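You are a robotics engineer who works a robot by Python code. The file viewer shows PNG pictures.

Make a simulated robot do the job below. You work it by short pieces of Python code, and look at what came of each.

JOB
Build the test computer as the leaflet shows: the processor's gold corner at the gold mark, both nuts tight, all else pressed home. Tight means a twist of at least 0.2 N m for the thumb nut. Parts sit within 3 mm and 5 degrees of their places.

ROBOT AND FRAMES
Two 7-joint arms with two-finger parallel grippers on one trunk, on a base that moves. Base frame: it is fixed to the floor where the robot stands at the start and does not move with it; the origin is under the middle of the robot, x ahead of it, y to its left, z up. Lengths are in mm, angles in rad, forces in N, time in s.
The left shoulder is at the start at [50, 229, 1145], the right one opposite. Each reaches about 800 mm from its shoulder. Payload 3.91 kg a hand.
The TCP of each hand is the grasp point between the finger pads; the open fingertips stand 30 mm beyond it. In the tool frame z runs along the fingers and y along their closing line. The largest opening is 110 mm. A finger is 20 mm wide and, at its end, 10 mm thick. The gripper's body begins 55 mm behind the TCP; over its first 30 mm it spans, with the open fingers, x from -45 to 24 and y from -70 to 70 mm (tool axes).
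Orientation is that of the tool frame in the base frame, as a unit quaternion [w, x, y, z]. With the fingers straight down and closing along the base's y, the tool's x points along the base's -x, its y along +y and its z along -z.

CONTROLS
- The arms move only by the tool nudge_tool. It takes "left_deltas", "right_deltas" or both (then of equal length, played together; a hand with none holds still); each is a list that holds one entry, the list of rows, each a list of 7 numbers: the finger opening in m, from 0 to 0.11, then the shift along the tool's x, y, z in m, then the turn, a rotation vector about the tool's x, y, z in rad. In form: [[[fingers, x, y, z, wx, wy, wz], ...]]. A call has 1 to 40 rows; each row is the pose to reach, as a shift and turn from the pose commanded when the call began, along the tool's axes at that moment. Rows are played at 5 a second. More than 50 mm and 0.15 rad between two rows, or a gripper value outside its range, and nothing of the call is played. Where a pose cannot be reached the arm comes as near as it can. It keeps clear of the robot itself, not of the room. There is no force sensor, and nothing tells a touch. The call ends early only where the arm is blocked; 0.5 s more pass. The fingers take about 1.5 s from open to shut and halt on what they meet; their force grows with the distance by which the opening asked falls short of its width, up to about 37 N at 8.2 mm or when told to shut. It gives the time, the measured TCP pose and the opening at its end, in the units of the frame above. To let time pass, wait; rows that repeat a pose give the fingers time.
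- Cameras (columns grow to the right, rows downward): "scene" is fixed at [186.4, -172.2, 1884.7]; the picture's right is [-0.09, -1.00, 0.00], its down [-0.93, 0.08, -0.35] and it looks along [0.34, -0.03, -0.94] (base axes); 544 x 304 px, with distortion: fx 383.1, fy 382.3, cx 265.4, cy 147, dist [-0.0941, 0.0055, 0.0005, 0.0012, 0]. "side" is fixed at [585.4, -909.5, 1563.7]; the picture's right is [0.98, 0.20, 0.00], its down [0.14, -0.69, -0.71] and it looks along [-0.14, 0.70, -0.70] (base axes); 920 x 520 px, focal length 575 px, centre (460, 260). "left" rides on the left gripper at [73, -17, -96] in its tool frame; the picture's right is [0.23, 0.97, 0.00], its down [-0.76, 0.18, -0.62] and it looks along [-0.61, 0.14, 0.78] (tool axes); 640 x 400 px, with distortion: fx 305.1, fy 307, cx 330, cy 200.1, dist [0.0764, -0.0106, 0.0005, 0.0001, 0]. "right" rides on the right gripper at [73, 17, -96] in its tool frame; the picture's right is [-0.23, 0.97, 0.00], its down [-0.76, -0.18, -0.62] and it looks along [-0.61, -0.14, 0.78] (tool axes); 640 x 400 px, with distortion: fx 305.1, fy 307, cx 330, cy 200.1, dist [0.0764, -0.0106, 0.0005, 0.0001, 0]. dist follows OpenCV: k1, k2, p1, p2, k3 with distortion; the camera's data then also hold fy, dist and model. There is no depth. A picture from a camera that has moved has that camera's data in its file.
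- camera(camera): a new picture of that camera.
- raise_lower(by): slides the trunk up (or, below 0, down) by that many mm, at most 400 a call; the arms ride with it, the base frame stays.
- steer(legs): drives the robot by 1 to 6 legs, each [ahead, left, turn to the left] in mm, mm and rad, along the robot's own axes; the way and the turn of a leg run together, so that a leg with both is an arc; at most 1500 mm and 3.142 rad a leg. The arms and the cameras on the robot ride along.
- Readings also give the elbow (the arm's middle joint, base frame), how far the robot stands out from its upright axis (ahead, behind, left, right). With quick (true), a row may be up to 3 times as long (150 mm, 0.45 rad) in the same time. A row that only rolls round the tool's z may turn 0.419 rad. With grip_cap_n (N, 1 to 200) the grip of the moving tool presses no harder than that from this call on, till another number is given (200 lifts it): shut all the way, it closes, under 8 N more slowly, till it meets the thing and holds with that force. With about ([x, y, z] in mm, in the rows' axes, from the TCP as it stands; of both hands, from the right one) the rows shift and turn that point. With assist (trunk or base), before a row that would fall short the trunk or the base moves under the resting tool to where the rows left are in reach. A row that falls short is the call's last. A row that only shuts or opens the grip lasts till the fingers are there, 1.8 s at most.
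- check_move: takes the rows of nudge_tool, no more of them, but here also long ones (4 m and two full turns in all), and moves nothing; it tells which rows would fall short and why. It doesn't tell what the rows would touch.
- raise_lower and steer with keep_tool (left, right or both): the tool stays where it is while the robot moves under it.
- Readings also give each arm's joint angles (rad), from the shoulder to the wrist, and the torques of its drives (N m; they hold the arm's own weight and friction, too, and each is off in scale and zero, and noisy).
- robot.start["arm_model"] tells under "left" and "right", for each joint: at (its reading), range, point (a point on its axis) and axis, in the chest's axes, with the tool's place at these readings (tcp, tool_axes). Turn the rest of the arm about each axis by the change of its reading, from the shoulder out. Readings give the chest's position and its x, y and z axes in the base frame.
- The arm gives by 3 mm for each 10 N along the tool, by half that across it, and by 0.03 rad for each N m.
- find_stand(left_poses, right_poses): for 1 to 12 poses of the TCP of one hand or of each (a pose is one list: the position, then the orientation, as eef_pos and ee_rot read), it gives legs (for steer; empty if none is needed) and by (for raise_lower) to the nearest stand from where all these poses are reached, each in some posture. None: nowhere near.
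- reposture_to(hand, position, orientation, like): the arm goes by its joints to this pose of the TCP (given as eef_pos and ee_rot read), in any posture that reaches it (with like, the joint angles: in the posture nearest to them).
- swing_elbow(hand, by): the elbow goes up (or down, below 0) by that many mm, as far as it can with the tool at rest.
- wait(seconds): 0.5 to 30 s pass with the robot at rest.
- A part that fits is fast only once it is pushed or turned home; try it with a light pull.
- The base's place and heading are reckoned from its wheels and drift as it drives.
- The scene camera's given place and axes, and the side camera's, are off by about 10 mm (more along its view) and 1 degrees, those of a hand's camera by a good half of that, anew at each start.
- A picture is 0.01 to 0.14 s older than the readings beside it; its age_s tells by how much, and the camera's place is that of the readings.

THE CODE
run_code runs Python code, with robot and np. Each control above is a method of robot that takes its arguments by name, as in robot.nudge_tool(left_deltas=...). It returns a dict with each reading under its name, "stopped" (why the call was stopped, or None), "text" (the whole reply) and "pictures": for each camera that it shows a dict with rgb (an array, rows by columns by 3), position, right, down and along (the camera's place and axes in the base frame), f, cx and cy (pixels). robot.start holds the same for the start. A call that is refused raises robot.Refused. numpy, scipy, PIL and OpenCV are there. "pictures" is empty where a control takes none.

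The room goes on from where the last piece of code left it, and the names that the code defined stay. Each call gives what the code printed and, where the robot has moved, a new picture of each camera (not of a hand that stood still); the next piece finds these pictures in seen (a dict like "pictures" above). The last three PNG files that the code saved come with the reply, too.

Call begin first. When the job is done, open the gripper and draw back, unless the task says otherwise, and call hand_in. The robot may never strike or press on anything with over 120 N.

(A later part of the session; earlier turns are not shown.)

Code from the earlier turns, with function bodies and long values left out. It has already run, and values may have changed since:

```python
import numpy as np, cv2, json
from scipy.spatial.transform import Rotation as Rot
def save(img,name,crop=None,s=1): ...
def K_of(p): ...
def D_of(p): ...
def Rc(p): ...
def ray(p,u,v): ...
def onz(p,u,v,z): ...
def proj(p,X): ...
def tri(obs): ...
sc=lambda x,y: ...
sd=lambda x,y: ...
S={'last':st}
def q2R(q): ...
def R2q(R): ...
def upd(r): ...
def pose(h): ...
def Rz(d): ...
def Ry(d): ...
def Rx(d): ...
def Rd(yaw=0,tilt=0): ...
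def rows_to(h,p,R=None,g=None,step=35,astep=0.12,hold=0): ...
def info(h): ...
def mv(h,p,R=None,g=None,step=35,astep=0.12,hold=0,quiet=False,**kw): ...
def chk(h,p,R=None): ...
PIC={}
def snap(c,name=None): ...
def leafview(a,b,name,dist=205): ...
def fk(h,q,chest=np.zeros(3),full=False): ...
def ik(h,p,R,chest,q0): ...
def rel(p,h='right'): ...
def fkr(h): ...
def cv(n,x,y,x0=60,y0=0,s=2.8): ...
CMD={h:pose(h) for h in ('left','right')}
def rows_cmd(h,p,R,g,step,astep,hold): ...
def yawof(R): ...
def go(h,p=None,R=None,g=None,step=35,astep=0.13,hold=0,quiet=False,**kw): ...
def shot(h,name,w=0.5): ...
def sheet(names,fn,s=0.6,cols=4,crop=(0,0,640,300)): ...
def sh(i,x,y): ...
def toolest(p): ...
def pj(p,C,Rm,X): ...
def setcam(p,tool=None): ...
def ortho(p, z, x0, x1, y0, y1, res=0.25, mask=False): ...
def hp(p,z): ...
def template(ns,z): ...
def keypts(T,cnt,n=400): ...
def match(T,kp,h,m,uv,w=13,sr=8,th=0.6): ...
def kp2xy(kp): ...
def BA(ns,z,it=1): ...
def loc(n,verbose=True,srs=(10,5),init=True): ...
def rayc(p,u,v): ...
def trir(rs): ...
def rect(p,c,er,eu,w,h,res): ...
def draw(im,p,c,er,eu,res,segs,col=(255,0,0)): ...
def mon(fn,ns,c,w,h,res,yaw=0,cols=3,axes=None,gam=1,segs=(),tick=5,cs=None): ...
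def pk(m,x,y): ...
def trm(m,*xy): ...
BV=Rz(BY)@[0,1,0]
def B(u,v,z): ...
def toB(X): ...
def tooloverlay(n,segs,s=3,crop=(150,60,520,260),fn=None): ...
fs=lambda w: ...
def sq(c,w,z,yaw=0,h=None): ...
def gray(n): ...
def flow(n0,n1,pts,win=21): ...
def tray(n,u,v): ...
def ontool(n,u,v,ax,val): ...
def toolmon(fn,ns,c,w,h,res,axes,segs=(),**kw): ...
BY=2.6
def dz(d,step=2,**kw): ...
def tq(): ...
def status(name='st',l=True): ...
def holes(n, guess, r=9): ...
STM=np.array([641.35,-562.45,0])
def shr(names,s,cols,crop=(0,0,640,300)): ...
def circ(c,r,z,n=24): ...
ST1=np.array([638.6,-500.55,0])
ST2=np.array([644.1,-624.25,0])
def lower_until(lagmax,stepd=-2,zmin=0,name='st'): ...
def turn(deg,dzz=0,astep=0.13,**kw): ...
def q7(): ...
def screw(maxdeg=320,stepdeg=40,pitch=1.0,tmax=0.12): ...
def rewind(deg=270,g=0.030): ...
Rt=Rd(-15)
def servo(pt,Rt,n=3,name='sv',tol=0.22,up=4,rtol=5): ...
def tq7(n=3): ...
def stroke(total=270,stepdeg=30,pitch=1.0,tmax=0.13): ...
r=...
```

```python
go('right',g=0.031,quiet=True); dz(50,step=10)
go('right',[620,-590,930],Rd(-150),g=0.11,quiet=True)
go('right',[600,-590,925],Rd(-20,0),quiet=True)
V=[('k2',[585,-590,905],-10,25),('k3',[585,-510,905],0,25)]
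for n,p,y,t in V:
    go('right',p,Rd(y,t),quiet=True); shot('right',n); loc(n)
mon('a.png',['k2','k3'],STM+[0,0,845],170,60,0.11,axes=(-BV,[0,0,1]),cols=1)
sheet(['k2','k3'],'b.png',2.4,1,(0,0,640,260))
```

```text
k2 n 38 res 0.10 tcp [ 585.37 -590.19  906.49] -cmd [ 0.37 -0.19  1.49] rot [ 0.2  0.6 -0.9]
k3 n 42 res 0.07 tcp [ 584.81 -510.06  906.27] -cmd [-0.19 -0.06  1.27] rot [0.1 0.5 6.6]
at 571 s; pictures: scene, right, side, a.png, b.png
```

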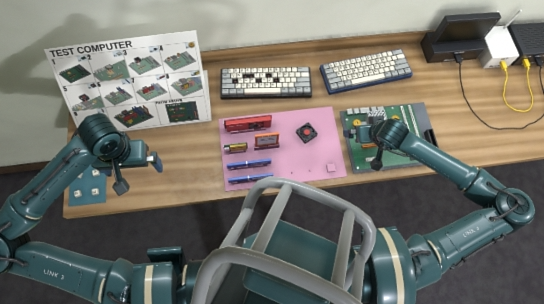

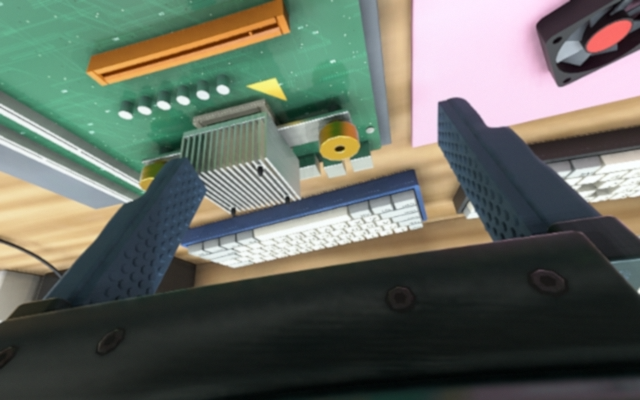

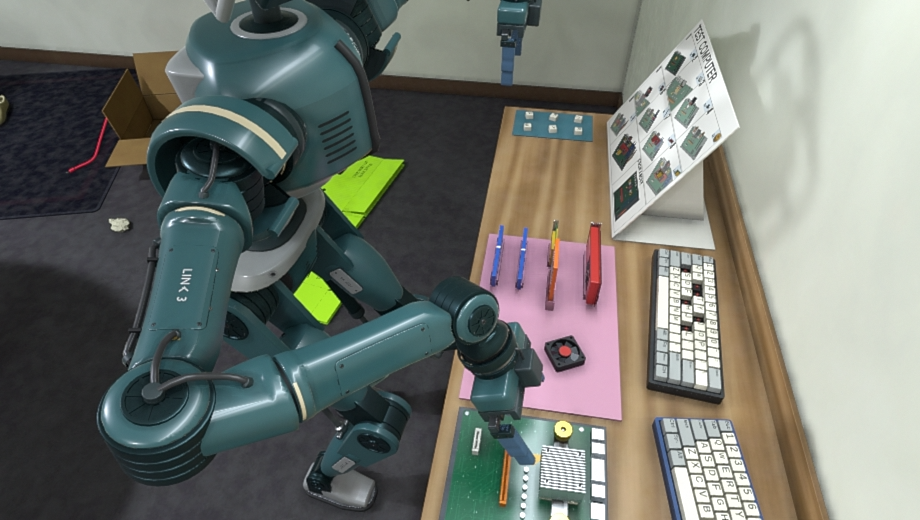

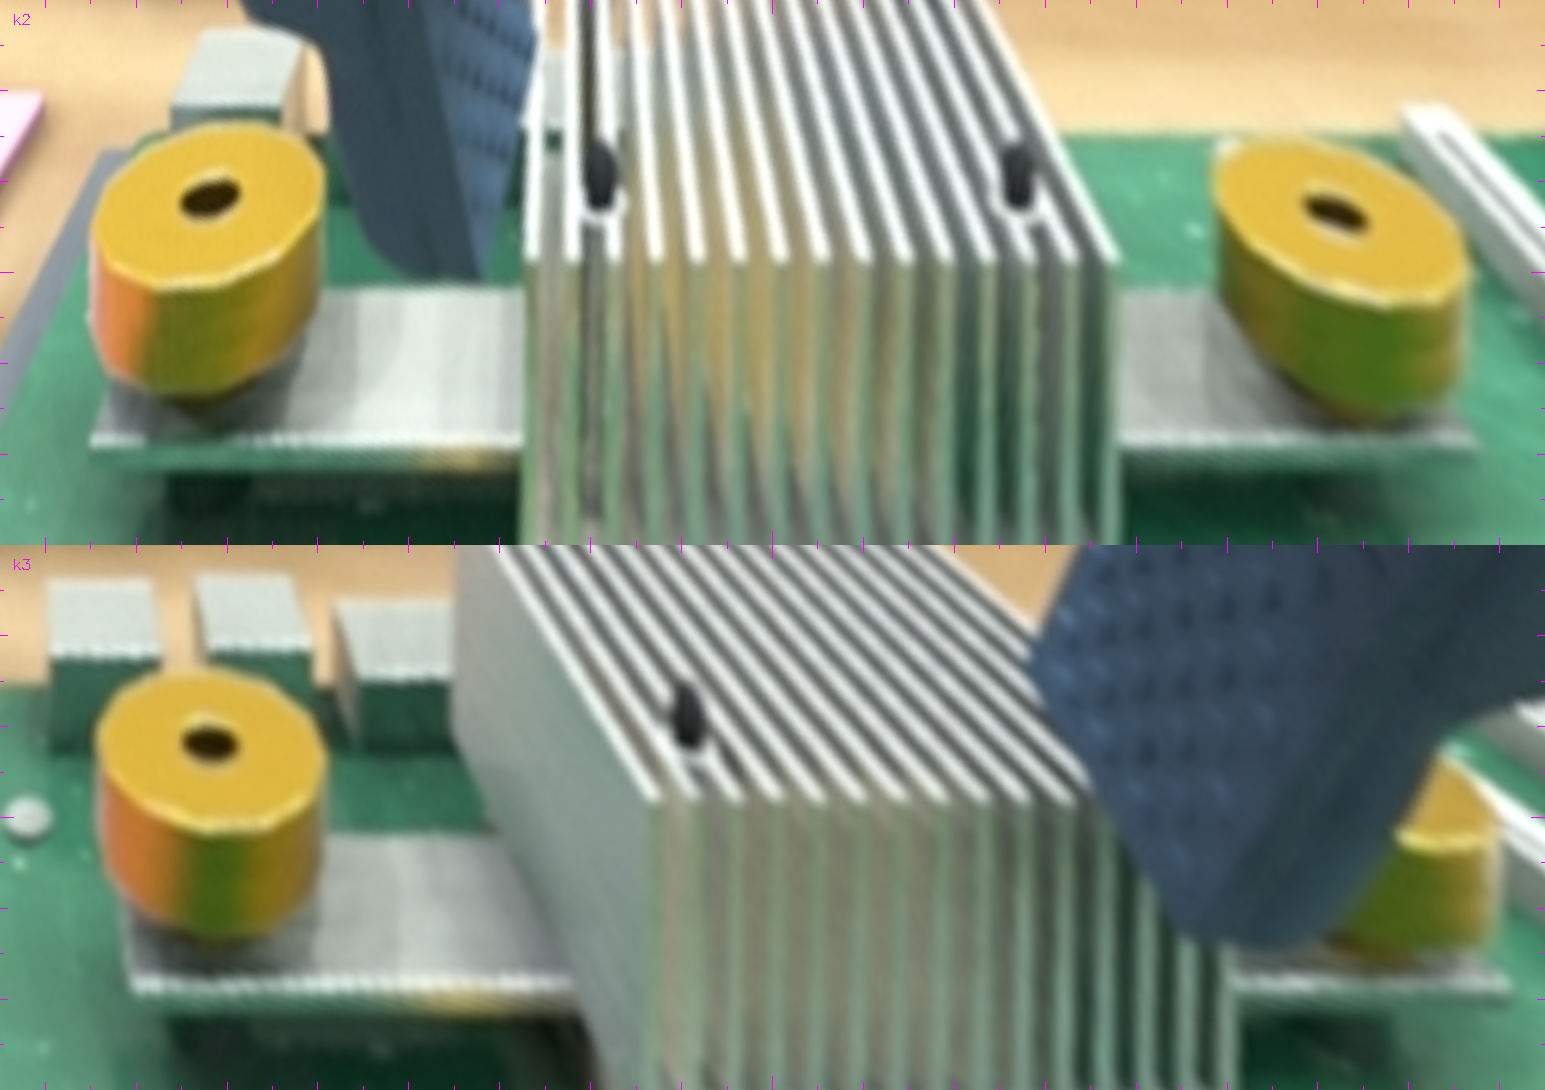

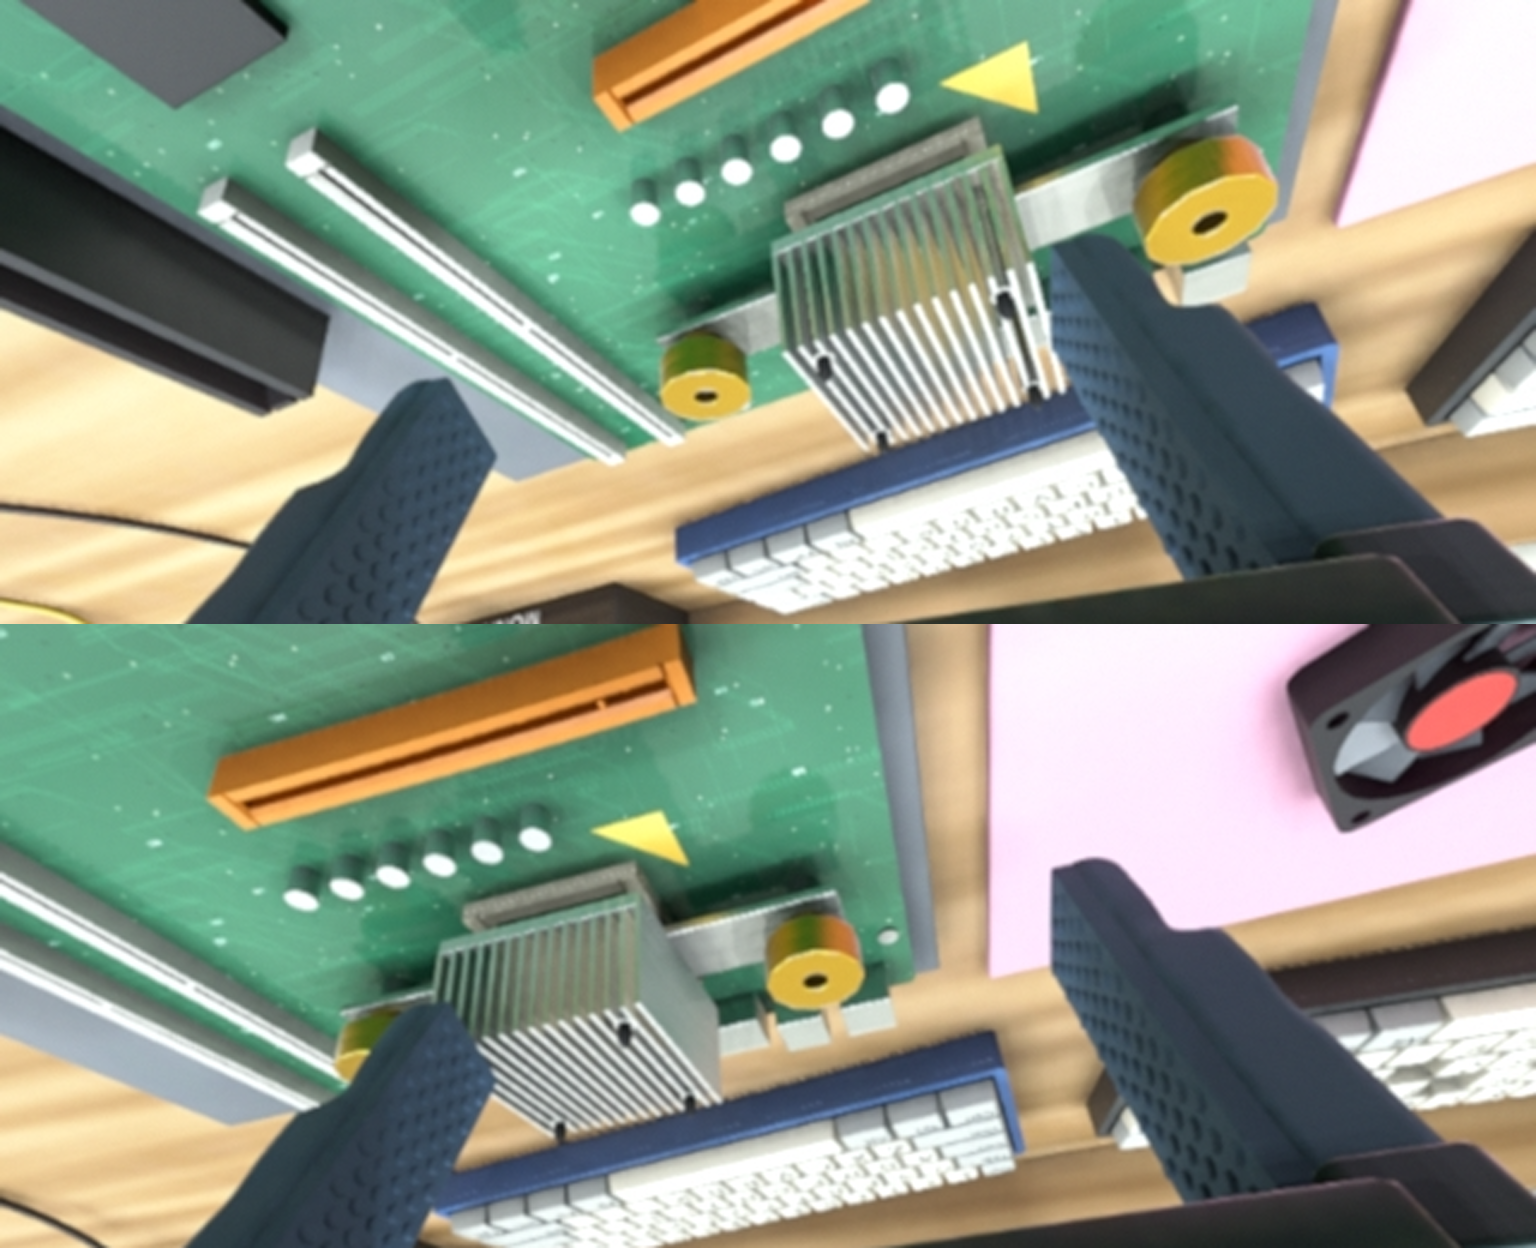

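```python
def onto_nut(ST,ztop,off):
    go('right',CMD['right'][0]*[1,1,0]+[0,0,930],Rd(-15.2),g=0.031,quiet=True)
    go('right',ST+off+[0,0,925],quiet=True); upd(robot.wait(seconds=0.5))
    go('right',ST+off+[0,0,ztop+36],step=10,quiet=True); status()
    e=ST-PIC['st']['T'][0]; e[2]=0; assert np.linalg.norm(e)<2.5
    go('right',(CMD['right'][0]+e)*[1,1,0]+[0,0,ztop+17.5],step=5,quiet=True); status()
onto_nut(ST1,853.0,np.array([0.2,0.2,0]))
go('right',g=0.0,grip_cap_n=25,quiet=True)
r=stroke(stepdeg=15); status()
if not r:
    rewind(270); go('right',g=0.0,grip_cap_n=25,quiet=True)
    r=stroke(stepdeg=15); status()
save(PIC['st']['rgb'],'a.png',(200,60,440,220),5)
```

```text
cmd z 889.0 tcp [ 638.71 -501.08  890.12] vis lag [-0.09 -0.73  1.12] tilt [0.4 2.7] yaw -15.05 w 30.7 tq [14.69  2.07  6.25  1.05  0.03  0.   -0.02]
cmd z 870.5 tcp [ 638.45 -500.18  871.98] vis lag [-0.24 -0.36  1.48] tilt [-0.4  2.7] yaw -15.05 w 30.7 tq [14.95  1.87  6.16  1.15  0.01  0.02 -0.02]
turned 225 [0.02, 0.06, 0.08, 0.09, 0.08, 0.05, 0.09, 0.1, 0.05, 0.1, 0.07, 0.12, 0.11, 0.12, 0.15]
cmd z 869.9 tcp [ 638.86 -500.77  871.49] vis lag [ 0.18 -0.95  1.62] tilt [ 2.2 -6.6] yaw 119.80 w 22.5 tq [13.78  0.35  5.76  2.54  0.75  0.29  0.05]
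at 603 s; pictures: scene, right, side, a.png
```

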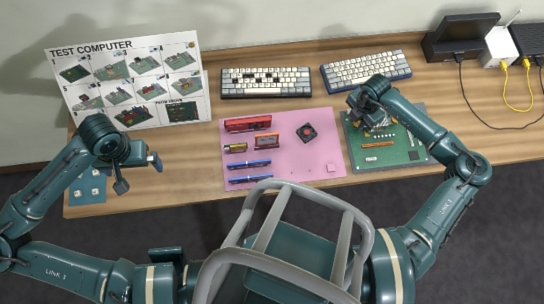

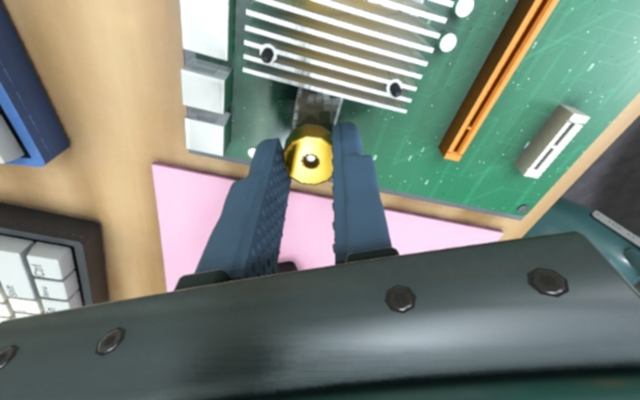

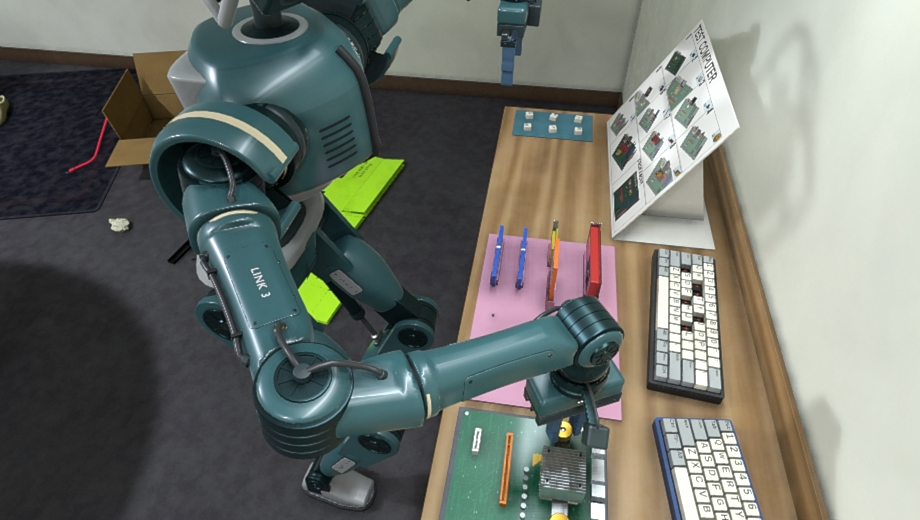

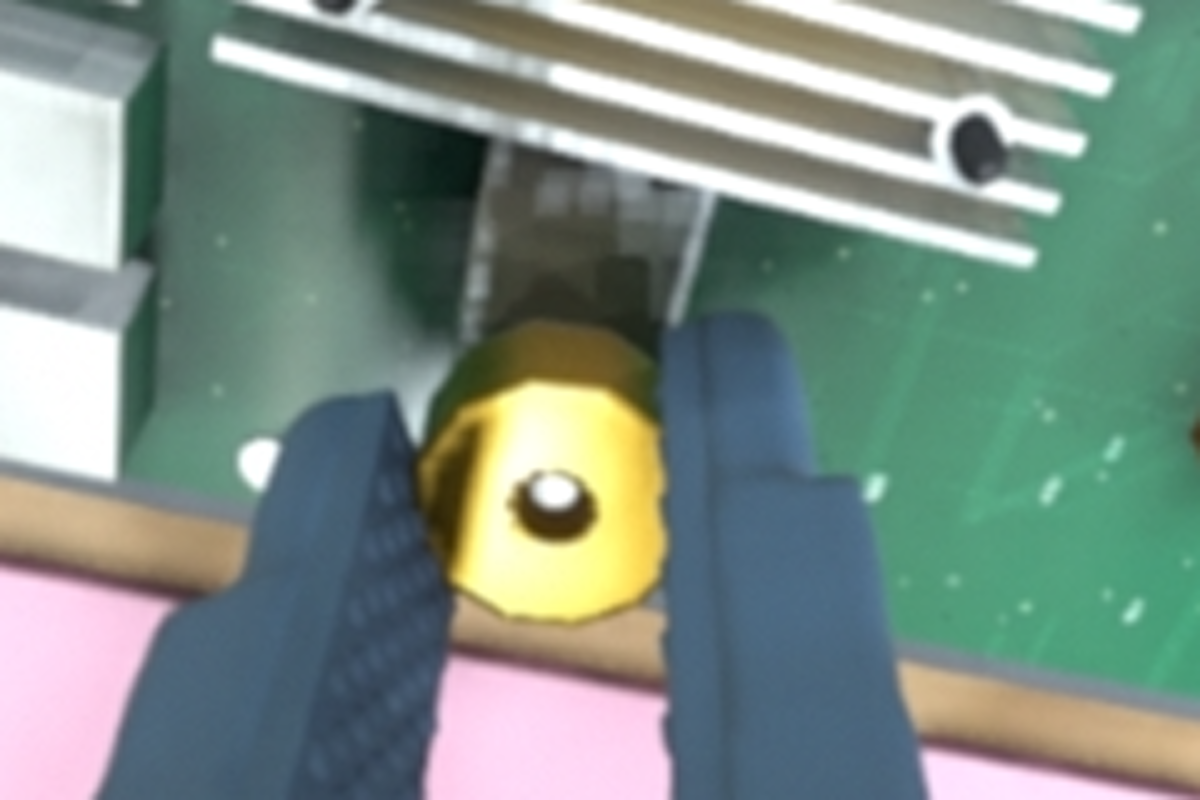

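```python
rewind(225); dz(-1); print('zero',tq7(5)); go('right',g=0.0,grip_cap_n=30,quiet=True)
r=stroke(stepdeg=15,tmax=0.25); status()
save(PIC['st']['rgb'],'a.png',(200,60,440,220),5)
```

```text
cmd z 869.9 tcp [ 638.12 -500.57  871.58] vis lag [-0.57 -0.75  1.71] tilt [-3.5 -2.4] yaw -15.02 w 29.3 tq [14.55  1.36  6.07  0.95  0.02 -0.01  0.03]
zero -0.016
turned 135 [0.13, 0.12, 0.14, 0.11, 0.2, 0.19, 0.15, 0.17, 0.4]
cmd z 868.5 tcp [ 637.92 -500.81  870.16] vis lag [-0.76 -0.99  1.66] tilt [ 0.3 -3.3] yaw -149.70 w 23.6 tq [15.31  0.51  7.03  2.24  0.51 -0.38  0.39]
at 633 s; pictures: scene, right, side, a.png
```

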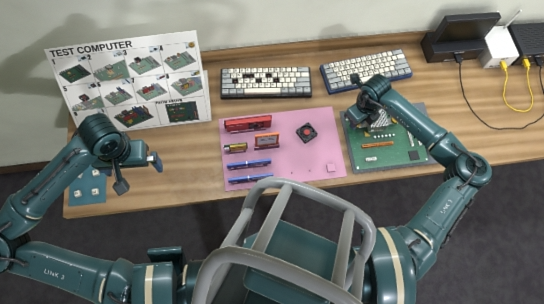

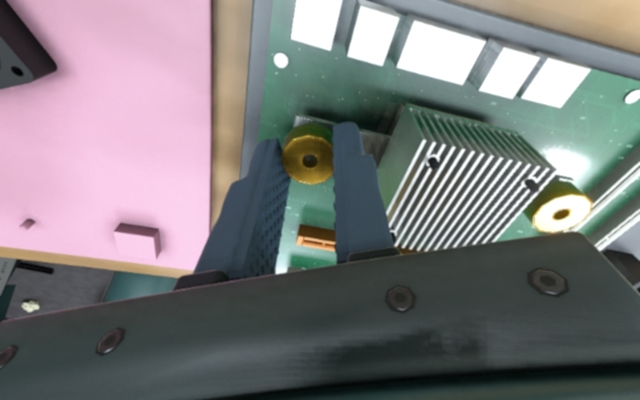

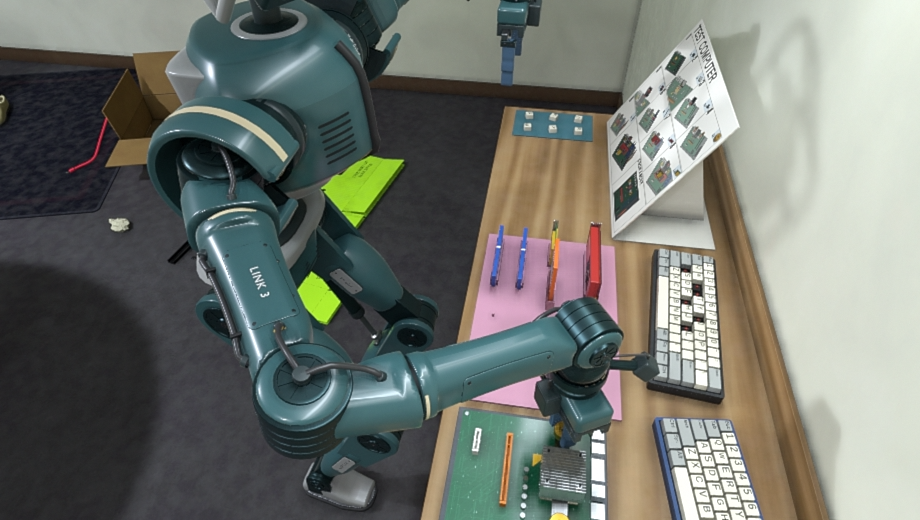

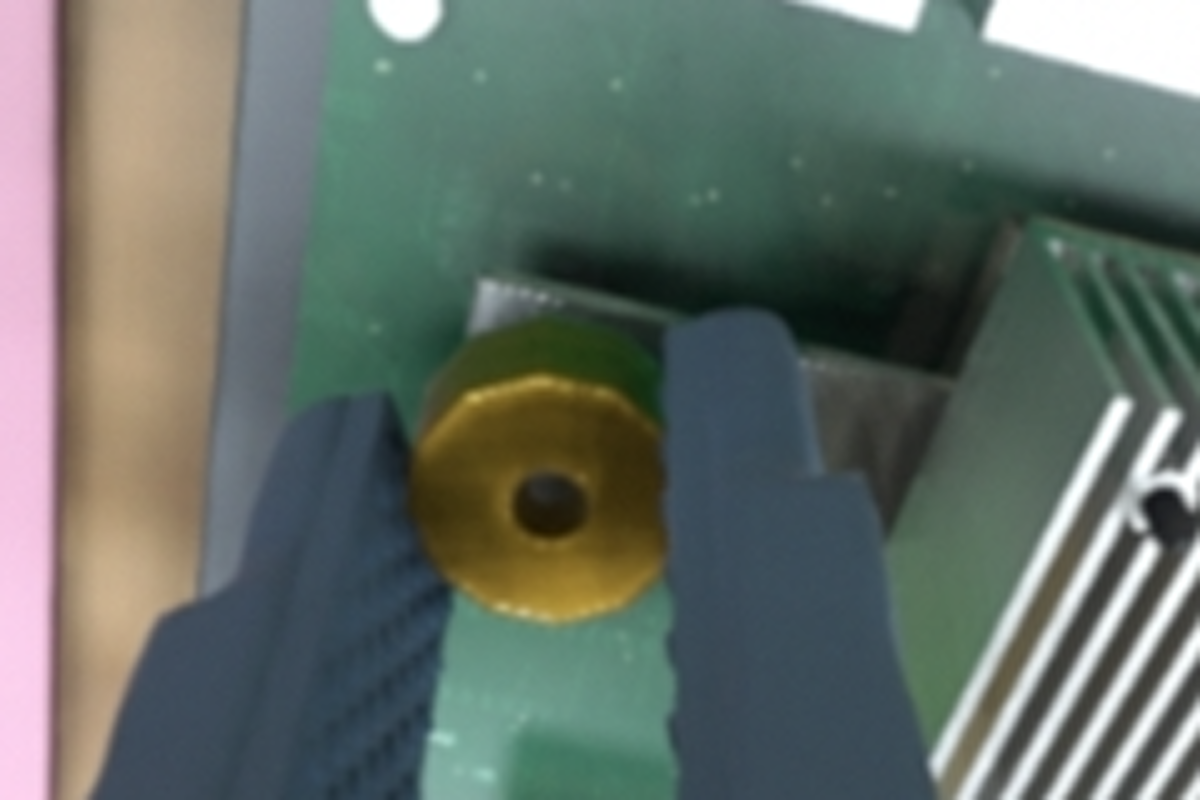

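```python
print('held',tq7(5)); turn(-4); print('4 deg more',tq7(4),S['last']['right_gripper_width'])
go('right',g=0.031,quiet=True); print('open',tq7(4)); dz(55,step=10)
turn(70)
onto_nut(ST2,851.4,np.array([0.0,0.3,0]))
dz(-1); print('zero',tq7(5)); go('right',g=0.0,grip_cap_n=30,quiet=True)
r=stroke(stepdeg=10,tmax=0.3,total=150); status()
save(PIC['st']['rgb'],'a.png',(200,60,440,220),5)
```

```text
held 0.382
4 deg more 0.38249999999999995 23.6
open -0.0125
cmd z 887.4 tcp [ 644.27 -623.43  889.68] vis lag [0.17 0.52 2.28] tilt [-1.4 -0.7] yaw -15.02 w 30.7 tq [13.65  3.07  5.94  0.84  0.02  0.05 -0.03]
cmd z 868.9 tcp [ 644.03 -624.02  871.38] vis lag [0.1  0.75 2.48] tilt [0.7 0.1] yaw -15.06 w 30.7 tq [13.94  3.21  5.79  1.07  0.    0.02  0.03]
zero -0.038
turned 20 [0.26, 0.31]
cmd z 867.8 tcp [ 643.98 -624.23  870.71] vis lag [0.05 0.54 2.87] tilt [-1.7  2. ] yaw -34.82 w 22.5 tq [14.05  2.44  6.18  0.09  0.    0.11  0.11]
at 659 s; pictures: scene, right, side, a.png
```

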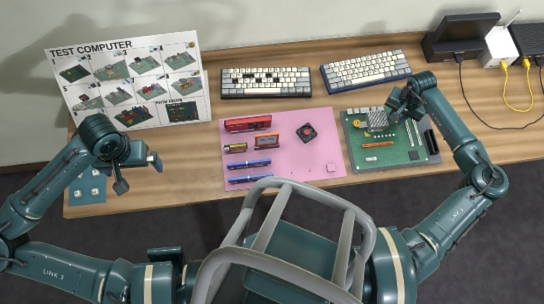

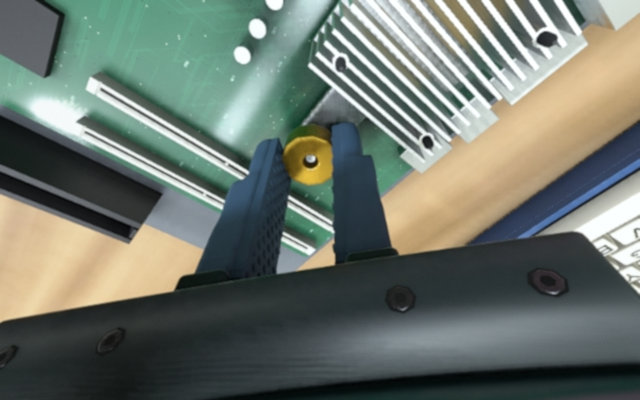

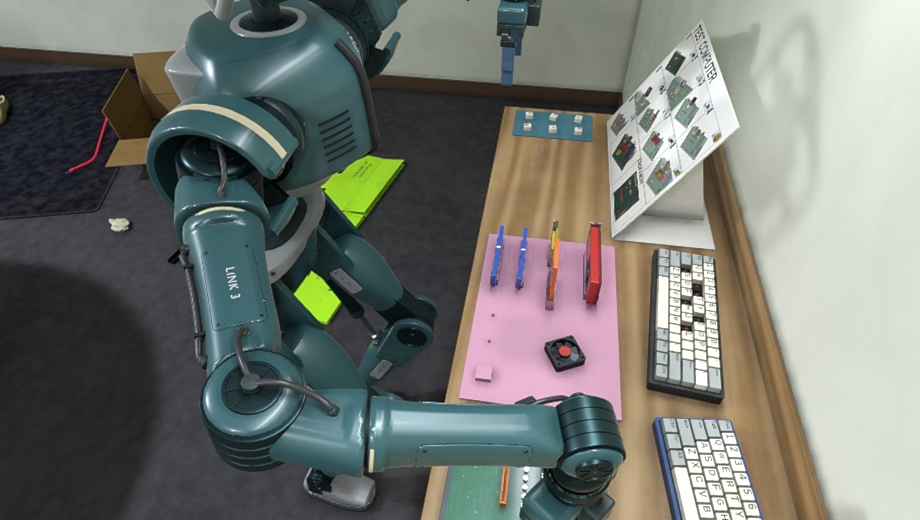

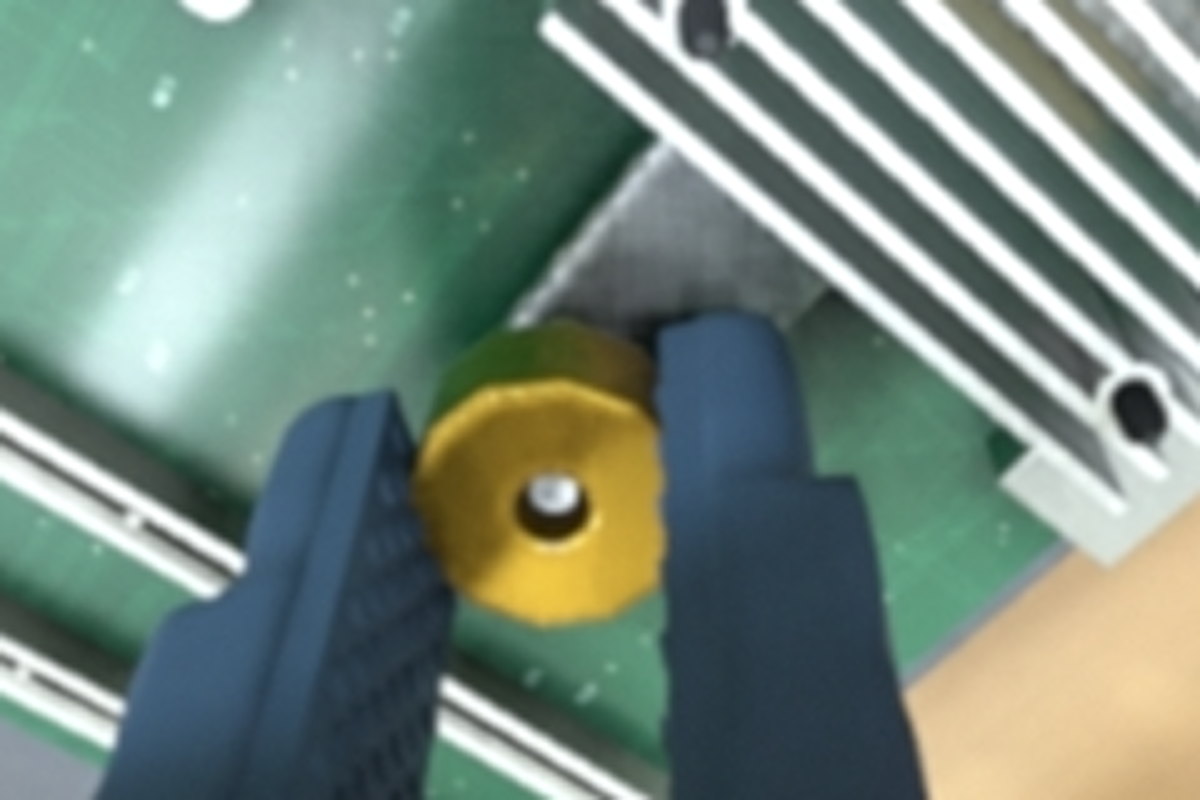

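```python
dz(-1)
for i in range(24):
    turn(-6,-0.017); t=[tq()[6]]
    for k in range(3): upd(robot.wait(seconds=0.5)); t.append(tq()[6])
    print(i,np.array(t),S['last']['right_gripper_width'])
    if np.mean(t[1:])>0.35 or max(t)>0.55: break
status(); print(tq7(5))
save(PIC['st']['rgb'],'a.png',(200,60,440,220),5)
```

```text
0 [0.54 0.32 0.2  0.11] 22.5
1 [0.49 0.34 0.2  0.16] 22.7
2 [0.48 0.27 0.22 0.16] 23.2
3 [0.39 0.19 0.22 0.15] 23.4
4 [0.33 0.2  0.17 0.13] 23.7
5 [0.23 0.15 0.17 0.09] 23.7
6 [ 0.06  0.02 -0.02  0.04] 23.8
7 [ 0.02 -0.05 -0.07 -0.03] 23.1
8 [0.08 0.06 0.06 0.  ] 22.2
9 [0.54 0.31 0.15 0.13] 22.7
10 [0.44 0.25 0.23 0.22] 23.2
11 [0.17 0.12 0.19 0.16] 23.6
12 [0.36 0.23 0.18 0.16] 24.0
13 [0.21 0.18 0.16 0.16] 24.0
14 [ 0.15  0.05 -0.01  0.06] 23.7
15 [ 0.04 -0.13 -0.02  0.02] 23.0
16 [-0.01 -0.03 -0.06 -0.16] 22.5
17 [0.46 0.29 0.15 0.12] 22.5
18 [0.47 0.28 0.15 0.11] 23.0
19 [0.39 0.28 0.17 0.1 ] 23.4
20 [0.36 0.19 0.11 0.22] 23.9
21 [0.23 0.21 0.18 0.12] 24.0
22 [0.18 0.1  0.13 0.03] 23.7
23 [ 0.02 -0.01 -0.06  0.01] 23.4
cmd z 866.4 tcp [ 643.81 -624.06  869.49] vis lag [-0.12  0.71  3.05] tilt [ 0.8 -0.8] yaw -178.88 w 23.4 tq [13.98  3.12  5.82  0.98 -0.08 -0.05  0.02]
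-0.028000000000000004
at 711 s; pictures: scene, right, side, a.png
```

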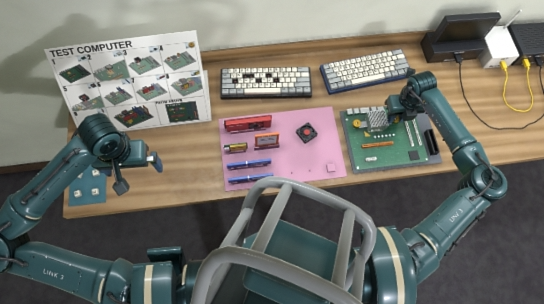

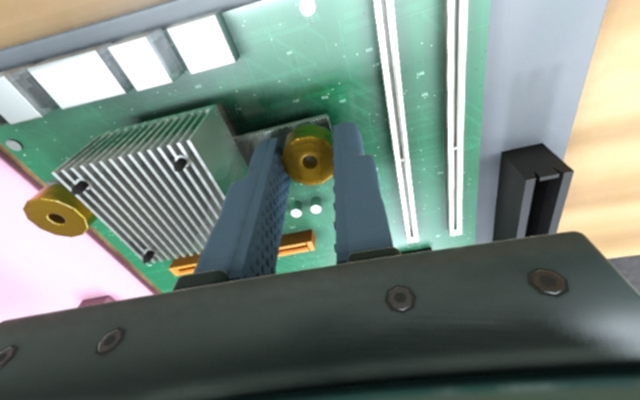

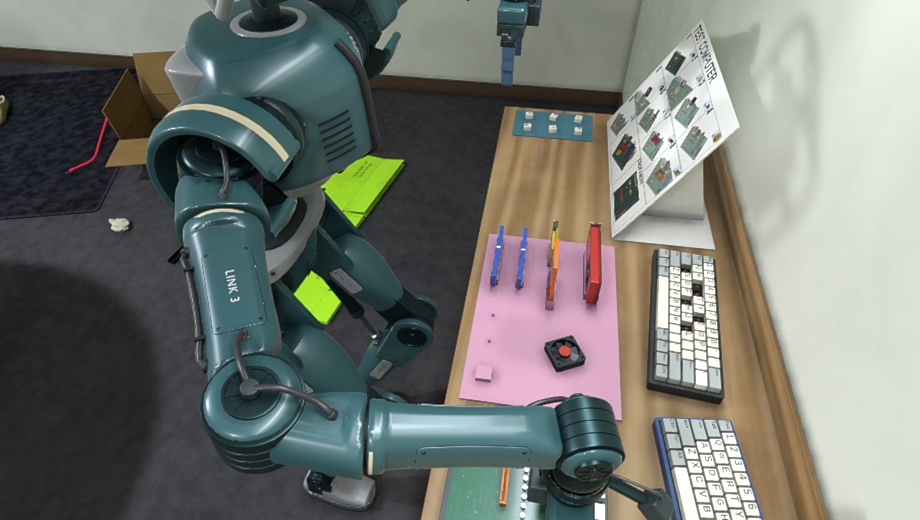

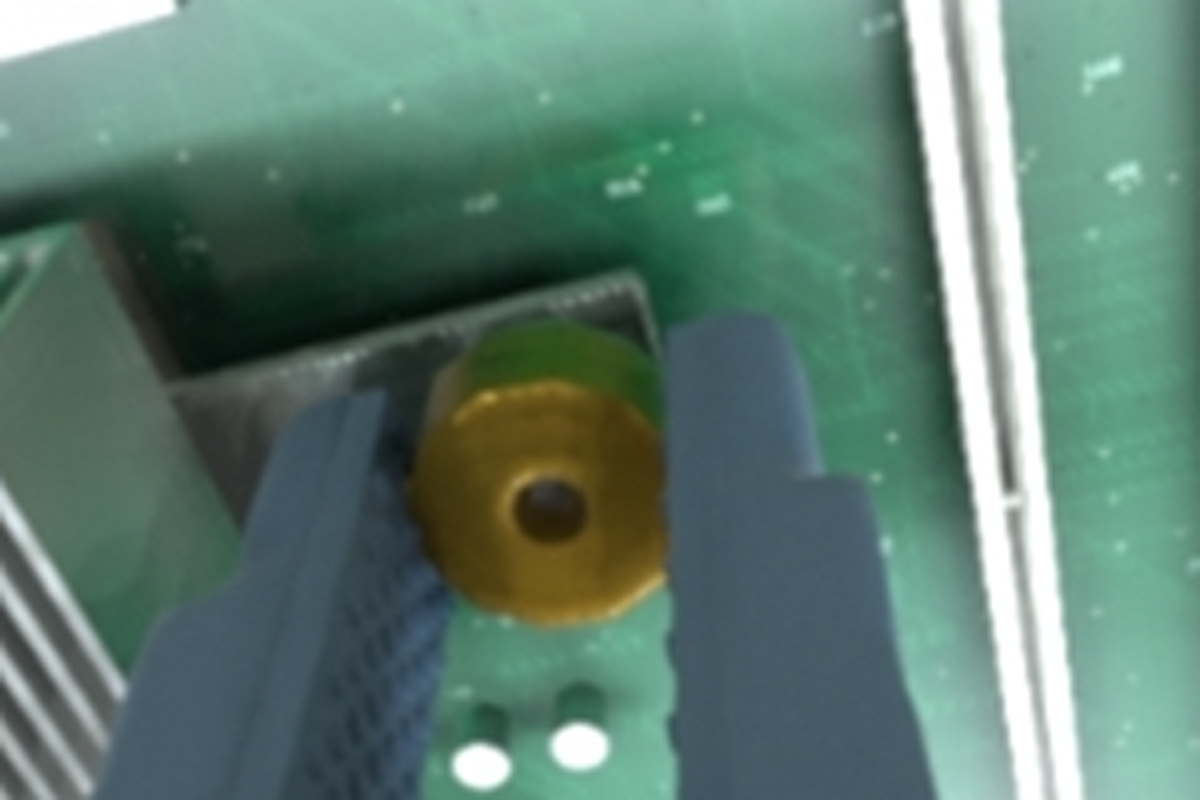

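```python
go('right',g=0.031,quiet=True); dz(55,step=10); status()
def resync(name='st'):
    a,b=PIC[name]['T']; c,R=CMD['right']; CMD['right']=(a.copy(),R)
resync(); turn(90)
onto_nut(ST1,852.0,np.array([0.0,0.0,0]))
print('zero',tq7(4)); go('right',g=0.0,grip_cap_n=30,quiet=True); shot('right','u0'); print(S['last']['right_gripper_width'])
for i in range(8):
    turn(-6,-0.017); t=[tq()[6]]
    for k in range(3): upd(robot.wait(seconds=0.5)); t.append(tq()[6])
    print(i,np.array(t),S['last']['right_gripper_width'])
    if max(t)>0.42: break
status()
```

```text
cmd z 921.4 tcp [ 643.66 -624.46  924.53] vis lag [-0.28  0.31  3.09] tilt [2.3 0.3] yaw -178.95 w 31.3 tq [13.89  1.62  5.87  0.77 -0.05 -0.06  0.  ]
cmd z 888.0 tcp [ 638.75 -501.07  888.43] vis lag [ 0.15 -0.52  0.43] tilt [0.6 0.8] yaw -14.82 w 31.3 tq [15.11  1.8   6.43  1.15  0.02  0.01  0.01]
cmd z 869.5 tcp [ 638.49 -499.94  869.91] vis lag [0.04 0.09 0.41] tilt [1.9 0.6] yaw -14.81 w 31.3 tq [14.16  2.34  6.06  1.23  0.03 -0.04 -0.03]
zero -0.0275
23.4
0 [0.29 0.28 0.23 0.24] 23.4
1 [0.23 0.21 0.18 0.19] 23.6
2 [0.14 0.11 0.14 0.11] 23.5
3 [-0.02  0.02 -0.02  0.01] 23.4
4 [-0.1  -0.13 -0.11 -0.12] 22.6
5 [0.38 0.39 0.32 0.37] 22.5
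6 [0.4  0.34 0.31 0.29] 23.3
7 [0.33 0.3  0.26 0.28] 23.5
cmd z 869.4 tcp [ 638.44 -500.56  869.69] vis lag [-0.01 -0.53  0.32] tilt [-0.3  3. ] yaw -62.40 w 23.5 tq [14.24  2.51  6.14  1.03  0.08  0.03  0.28]
at 744 s; pictures: scene, right, side
```

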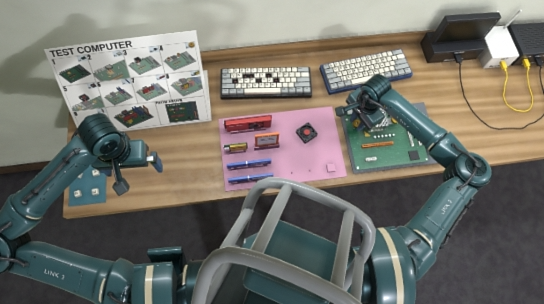

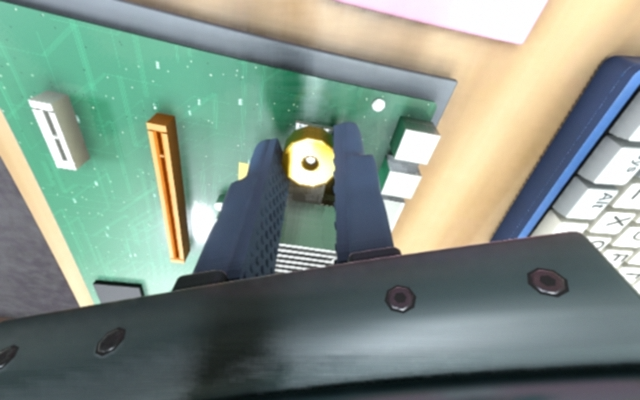

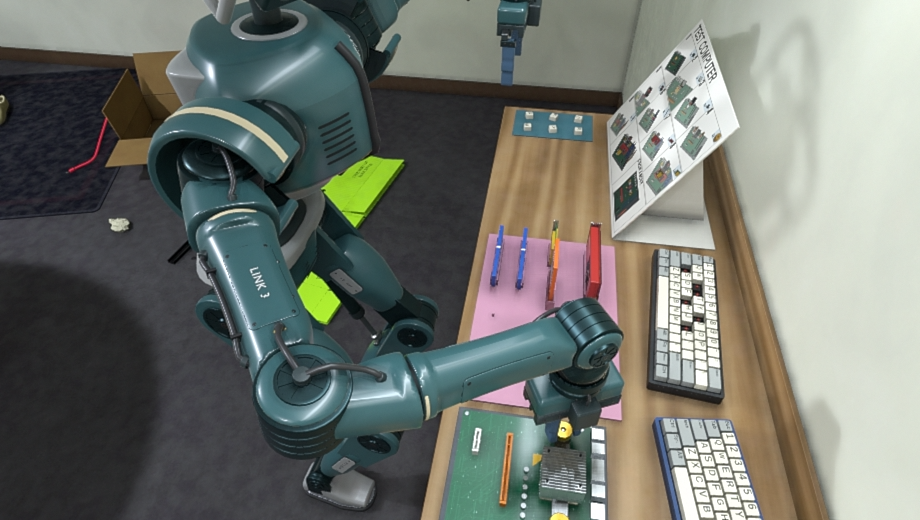

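```python
go('right',g=0.031,quiet=True); dz(60,step=10)
V=[('k4',[630,-545,950],-90,-15),('k5',[630,-562,945],-180,-15),('k6',[630,-575,950],-265,-15),('v0',[625,-370,935],-265,-15),('v1',[630,-400,915],-180,-15)]
for n,p,y,t in V:
    if n=='v0': go('right',[630,-480,960],quiet=True)
    go('right',p,Rd(y,t),g=0.08,quiet=True); shot('right',n); loc(n)
mon('a.png',['k4','k5','k6'],STM+[0,0,868],66,66,0.125,BY,cols=3)
mon('b.png',['v0','v1','m0','m2','m3','m4'],[631,-343,821],80,80,0.16,0,cols=3,gam=0.7)
```

```text
k4 n 76 res 0.08 tcp [ 630.09 -544.43  950.31] -cmd [0.09 0.57 0.31] rot [ 0.2 -0.6  4. ]
k5 n 70 res 0.09 tcp [ 630.62 -562.33  945.04] -cmd [ 0.62 -0.33  0.04] rot [0.7 0.5 4.7]
k6 n 65 res 0.08 tcp [ 630.75 -574.83  950.04] -cmd [0.75 0.17 0.04] rot [1.5 1.6 3.1]
v0 few matches 0
v1 n 26 res 0.05 tcp [ 629.71 -400.05  915.11] -cmd [-0.29 -0.05  0.11] rot [1.2 2.1 3.8]
at 761 s; pictures: scene, right, side, a.png, b.png
```

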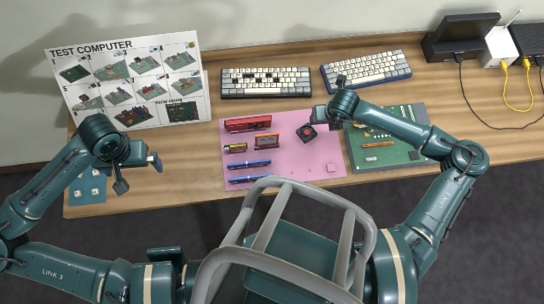

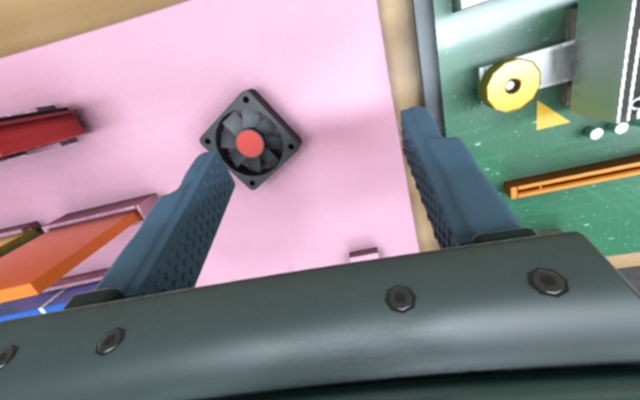

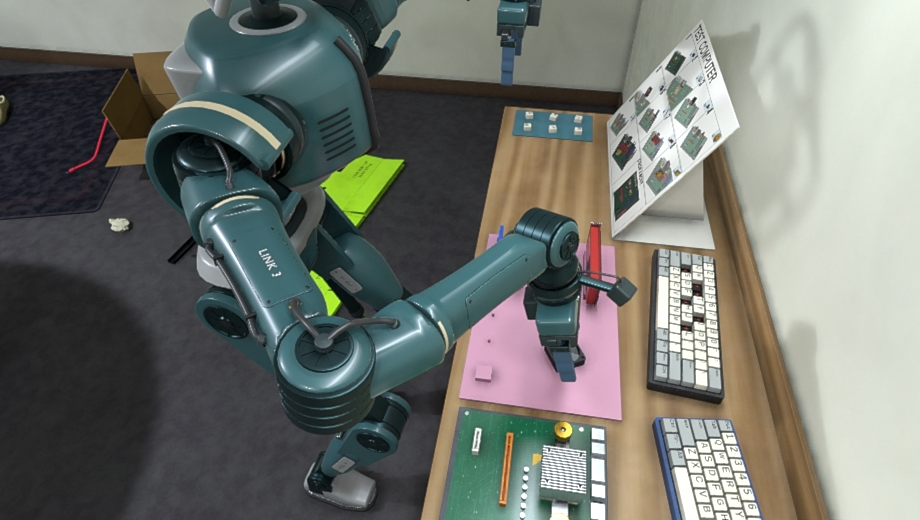

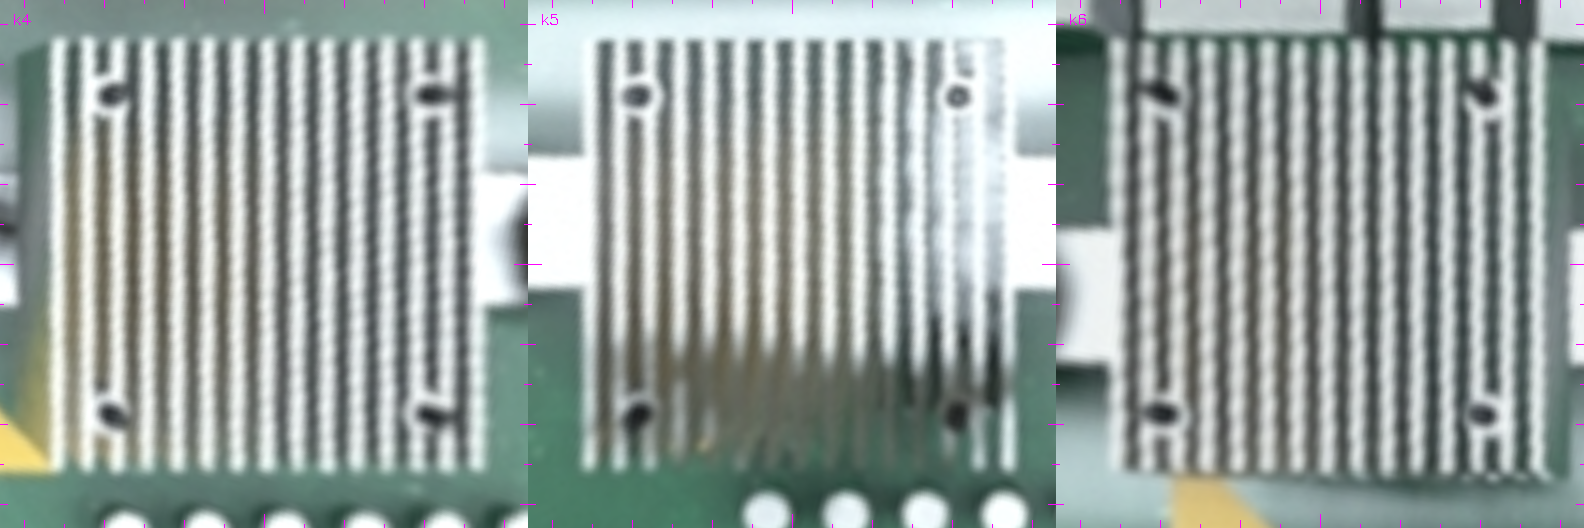

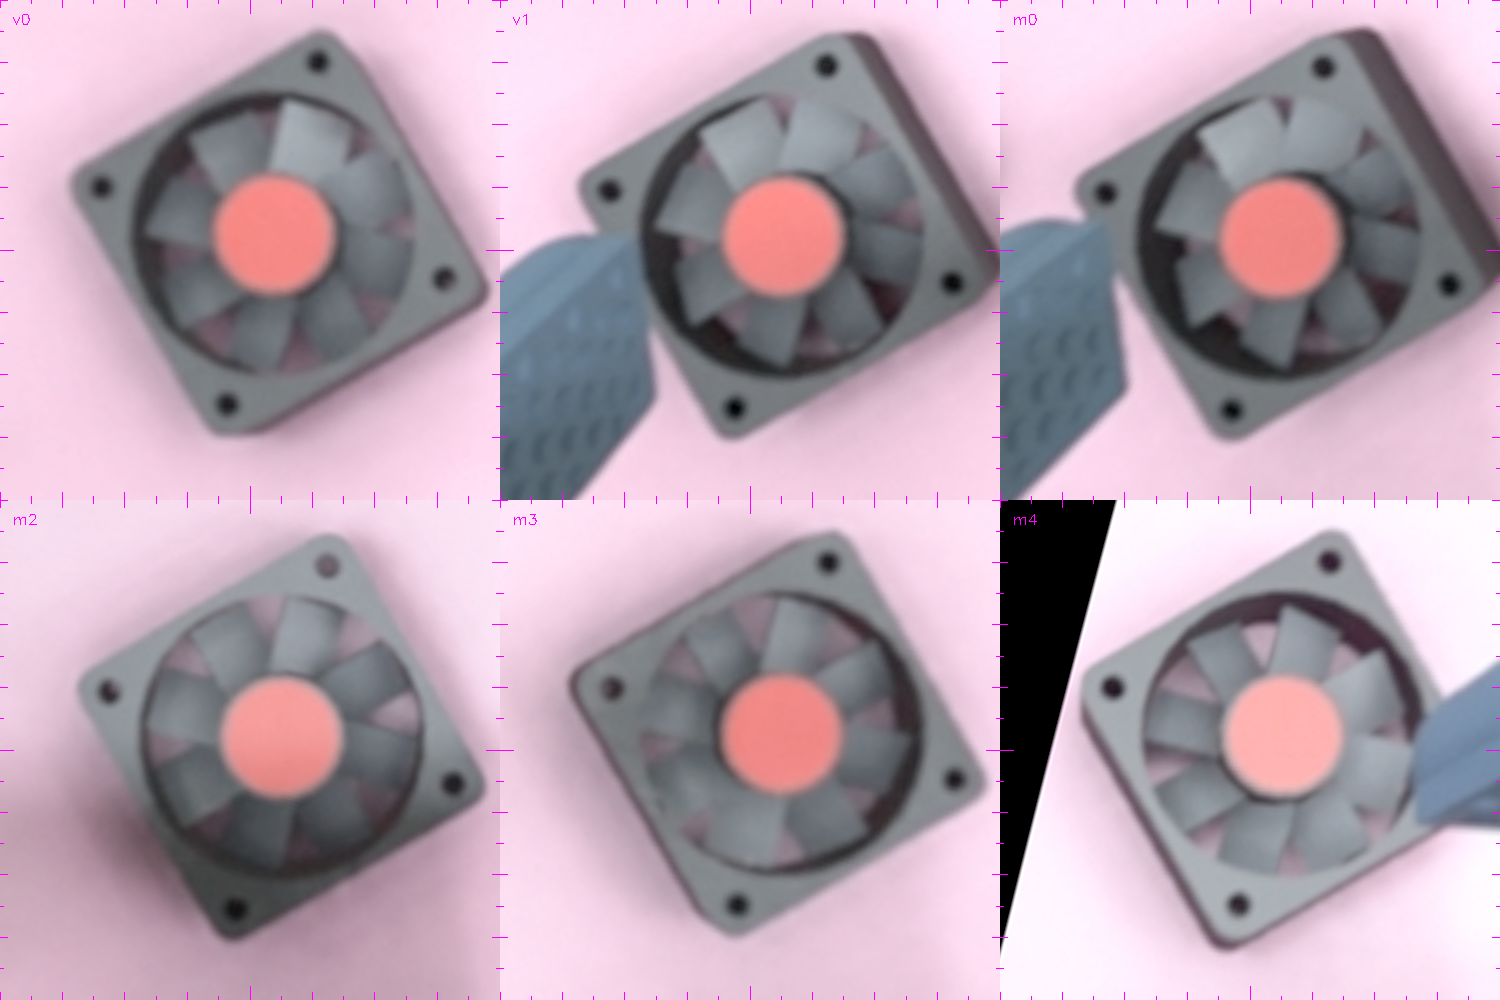

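```python
FH=[trm('b',*p) for p in [[(318,62),(826,65),(1323,67),(327,566),(828,563),(1330,561)],[(444,279),(952,283),(1449,285),(453,784),(954,779)],[(227,404),(735,408),(1231,410),(236,909),(738,905),(1239,905)],[(102,187),(610,190),(1106,193),(110,691),(611,688),(1113,687)]]]
print(FH); FC=np.mean([h[0] for h in FH],0); d=FH[0][0]-FH[1][0]+FH[3][0]-FH[2][0]; FY=np.degrees(np.arctan2(d[1],d[0])); print(FC,FY)
PG=[trm('a',*p) for p in [[(109,96),(640,96),(1167,98)],[(428,95),(958,96),(1486,97)],[(427,412),(958,413),(1485,414)],[(109,413),(640,412),(1166,413)]]]
print(PG); PC=np.mean([h[0] for h in PG],0); d=PG[0][0]-PG[3][0]+PG[1][0]-PG[2][0]; print(PC,np.degrees(np.arctan2(d[1],d[0])))
print('peg tip',trm('a',(444,95),(958,96),(1472,87)))
a=PIC['leaf2']['rgb'][::-1,::-1]; b=PIC['leaf3']['rgb'][::-1,::-1]; c=PIC['leaf0']['rgb'][::-1,::-1]
z=lambda im,x,y:cv2.resize(im[y-24:y+24,x-24:x+24].copy(),None,fx=10,fy=10,interpolation=cv2.INTER_CUBIC)
save((255*(np.hstack([z(a,273,284),z(b,250,260),z(c,108,271)])/255.)**0.6).astype(np.uint8),'c.png')
```

```text
[(array([ 660.52, -355.28,  822.6 ]), [0.86, 0.49, 0.22, 0.16, 0.3, 0.32]), (array([ 626.01, -375.23,  822.59]), [0.82, 0.54, 0.32, 0.28, 0.41]), (array([ 606.09, -340.85,  822.71]), [0.86, 0.5, 0.12, 0.16, 0.33, 0.4]), (array([ 640.61, -320.83,  822.44]), [0.76, 0.53, 0.27, 0.11, 0.33, 0.3])]
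[ 633.31 -348.05  822.59] 30.070625491616862
[(array([ 661.36, -542.33,  867.39]), [0.05, 0.1, 0.11]), (array([ 663.25, -582.24,  867.52]), [0.1, 0.07, 0.05]), (array([ 623.56, -583.97,  867.49]), [0.1, 0.13, 0.09]), (array([ 621.81, -544.12,  867.65]), [0.08, 0.17, 0.12])]
[ 642.49 -563.17  867.51] 2.5415690613318453
peg tip (array([ 663.15, -581.94,  872.91]), [0.03, 0.54, 0.57])
at 761 s; pictures: c.png
```

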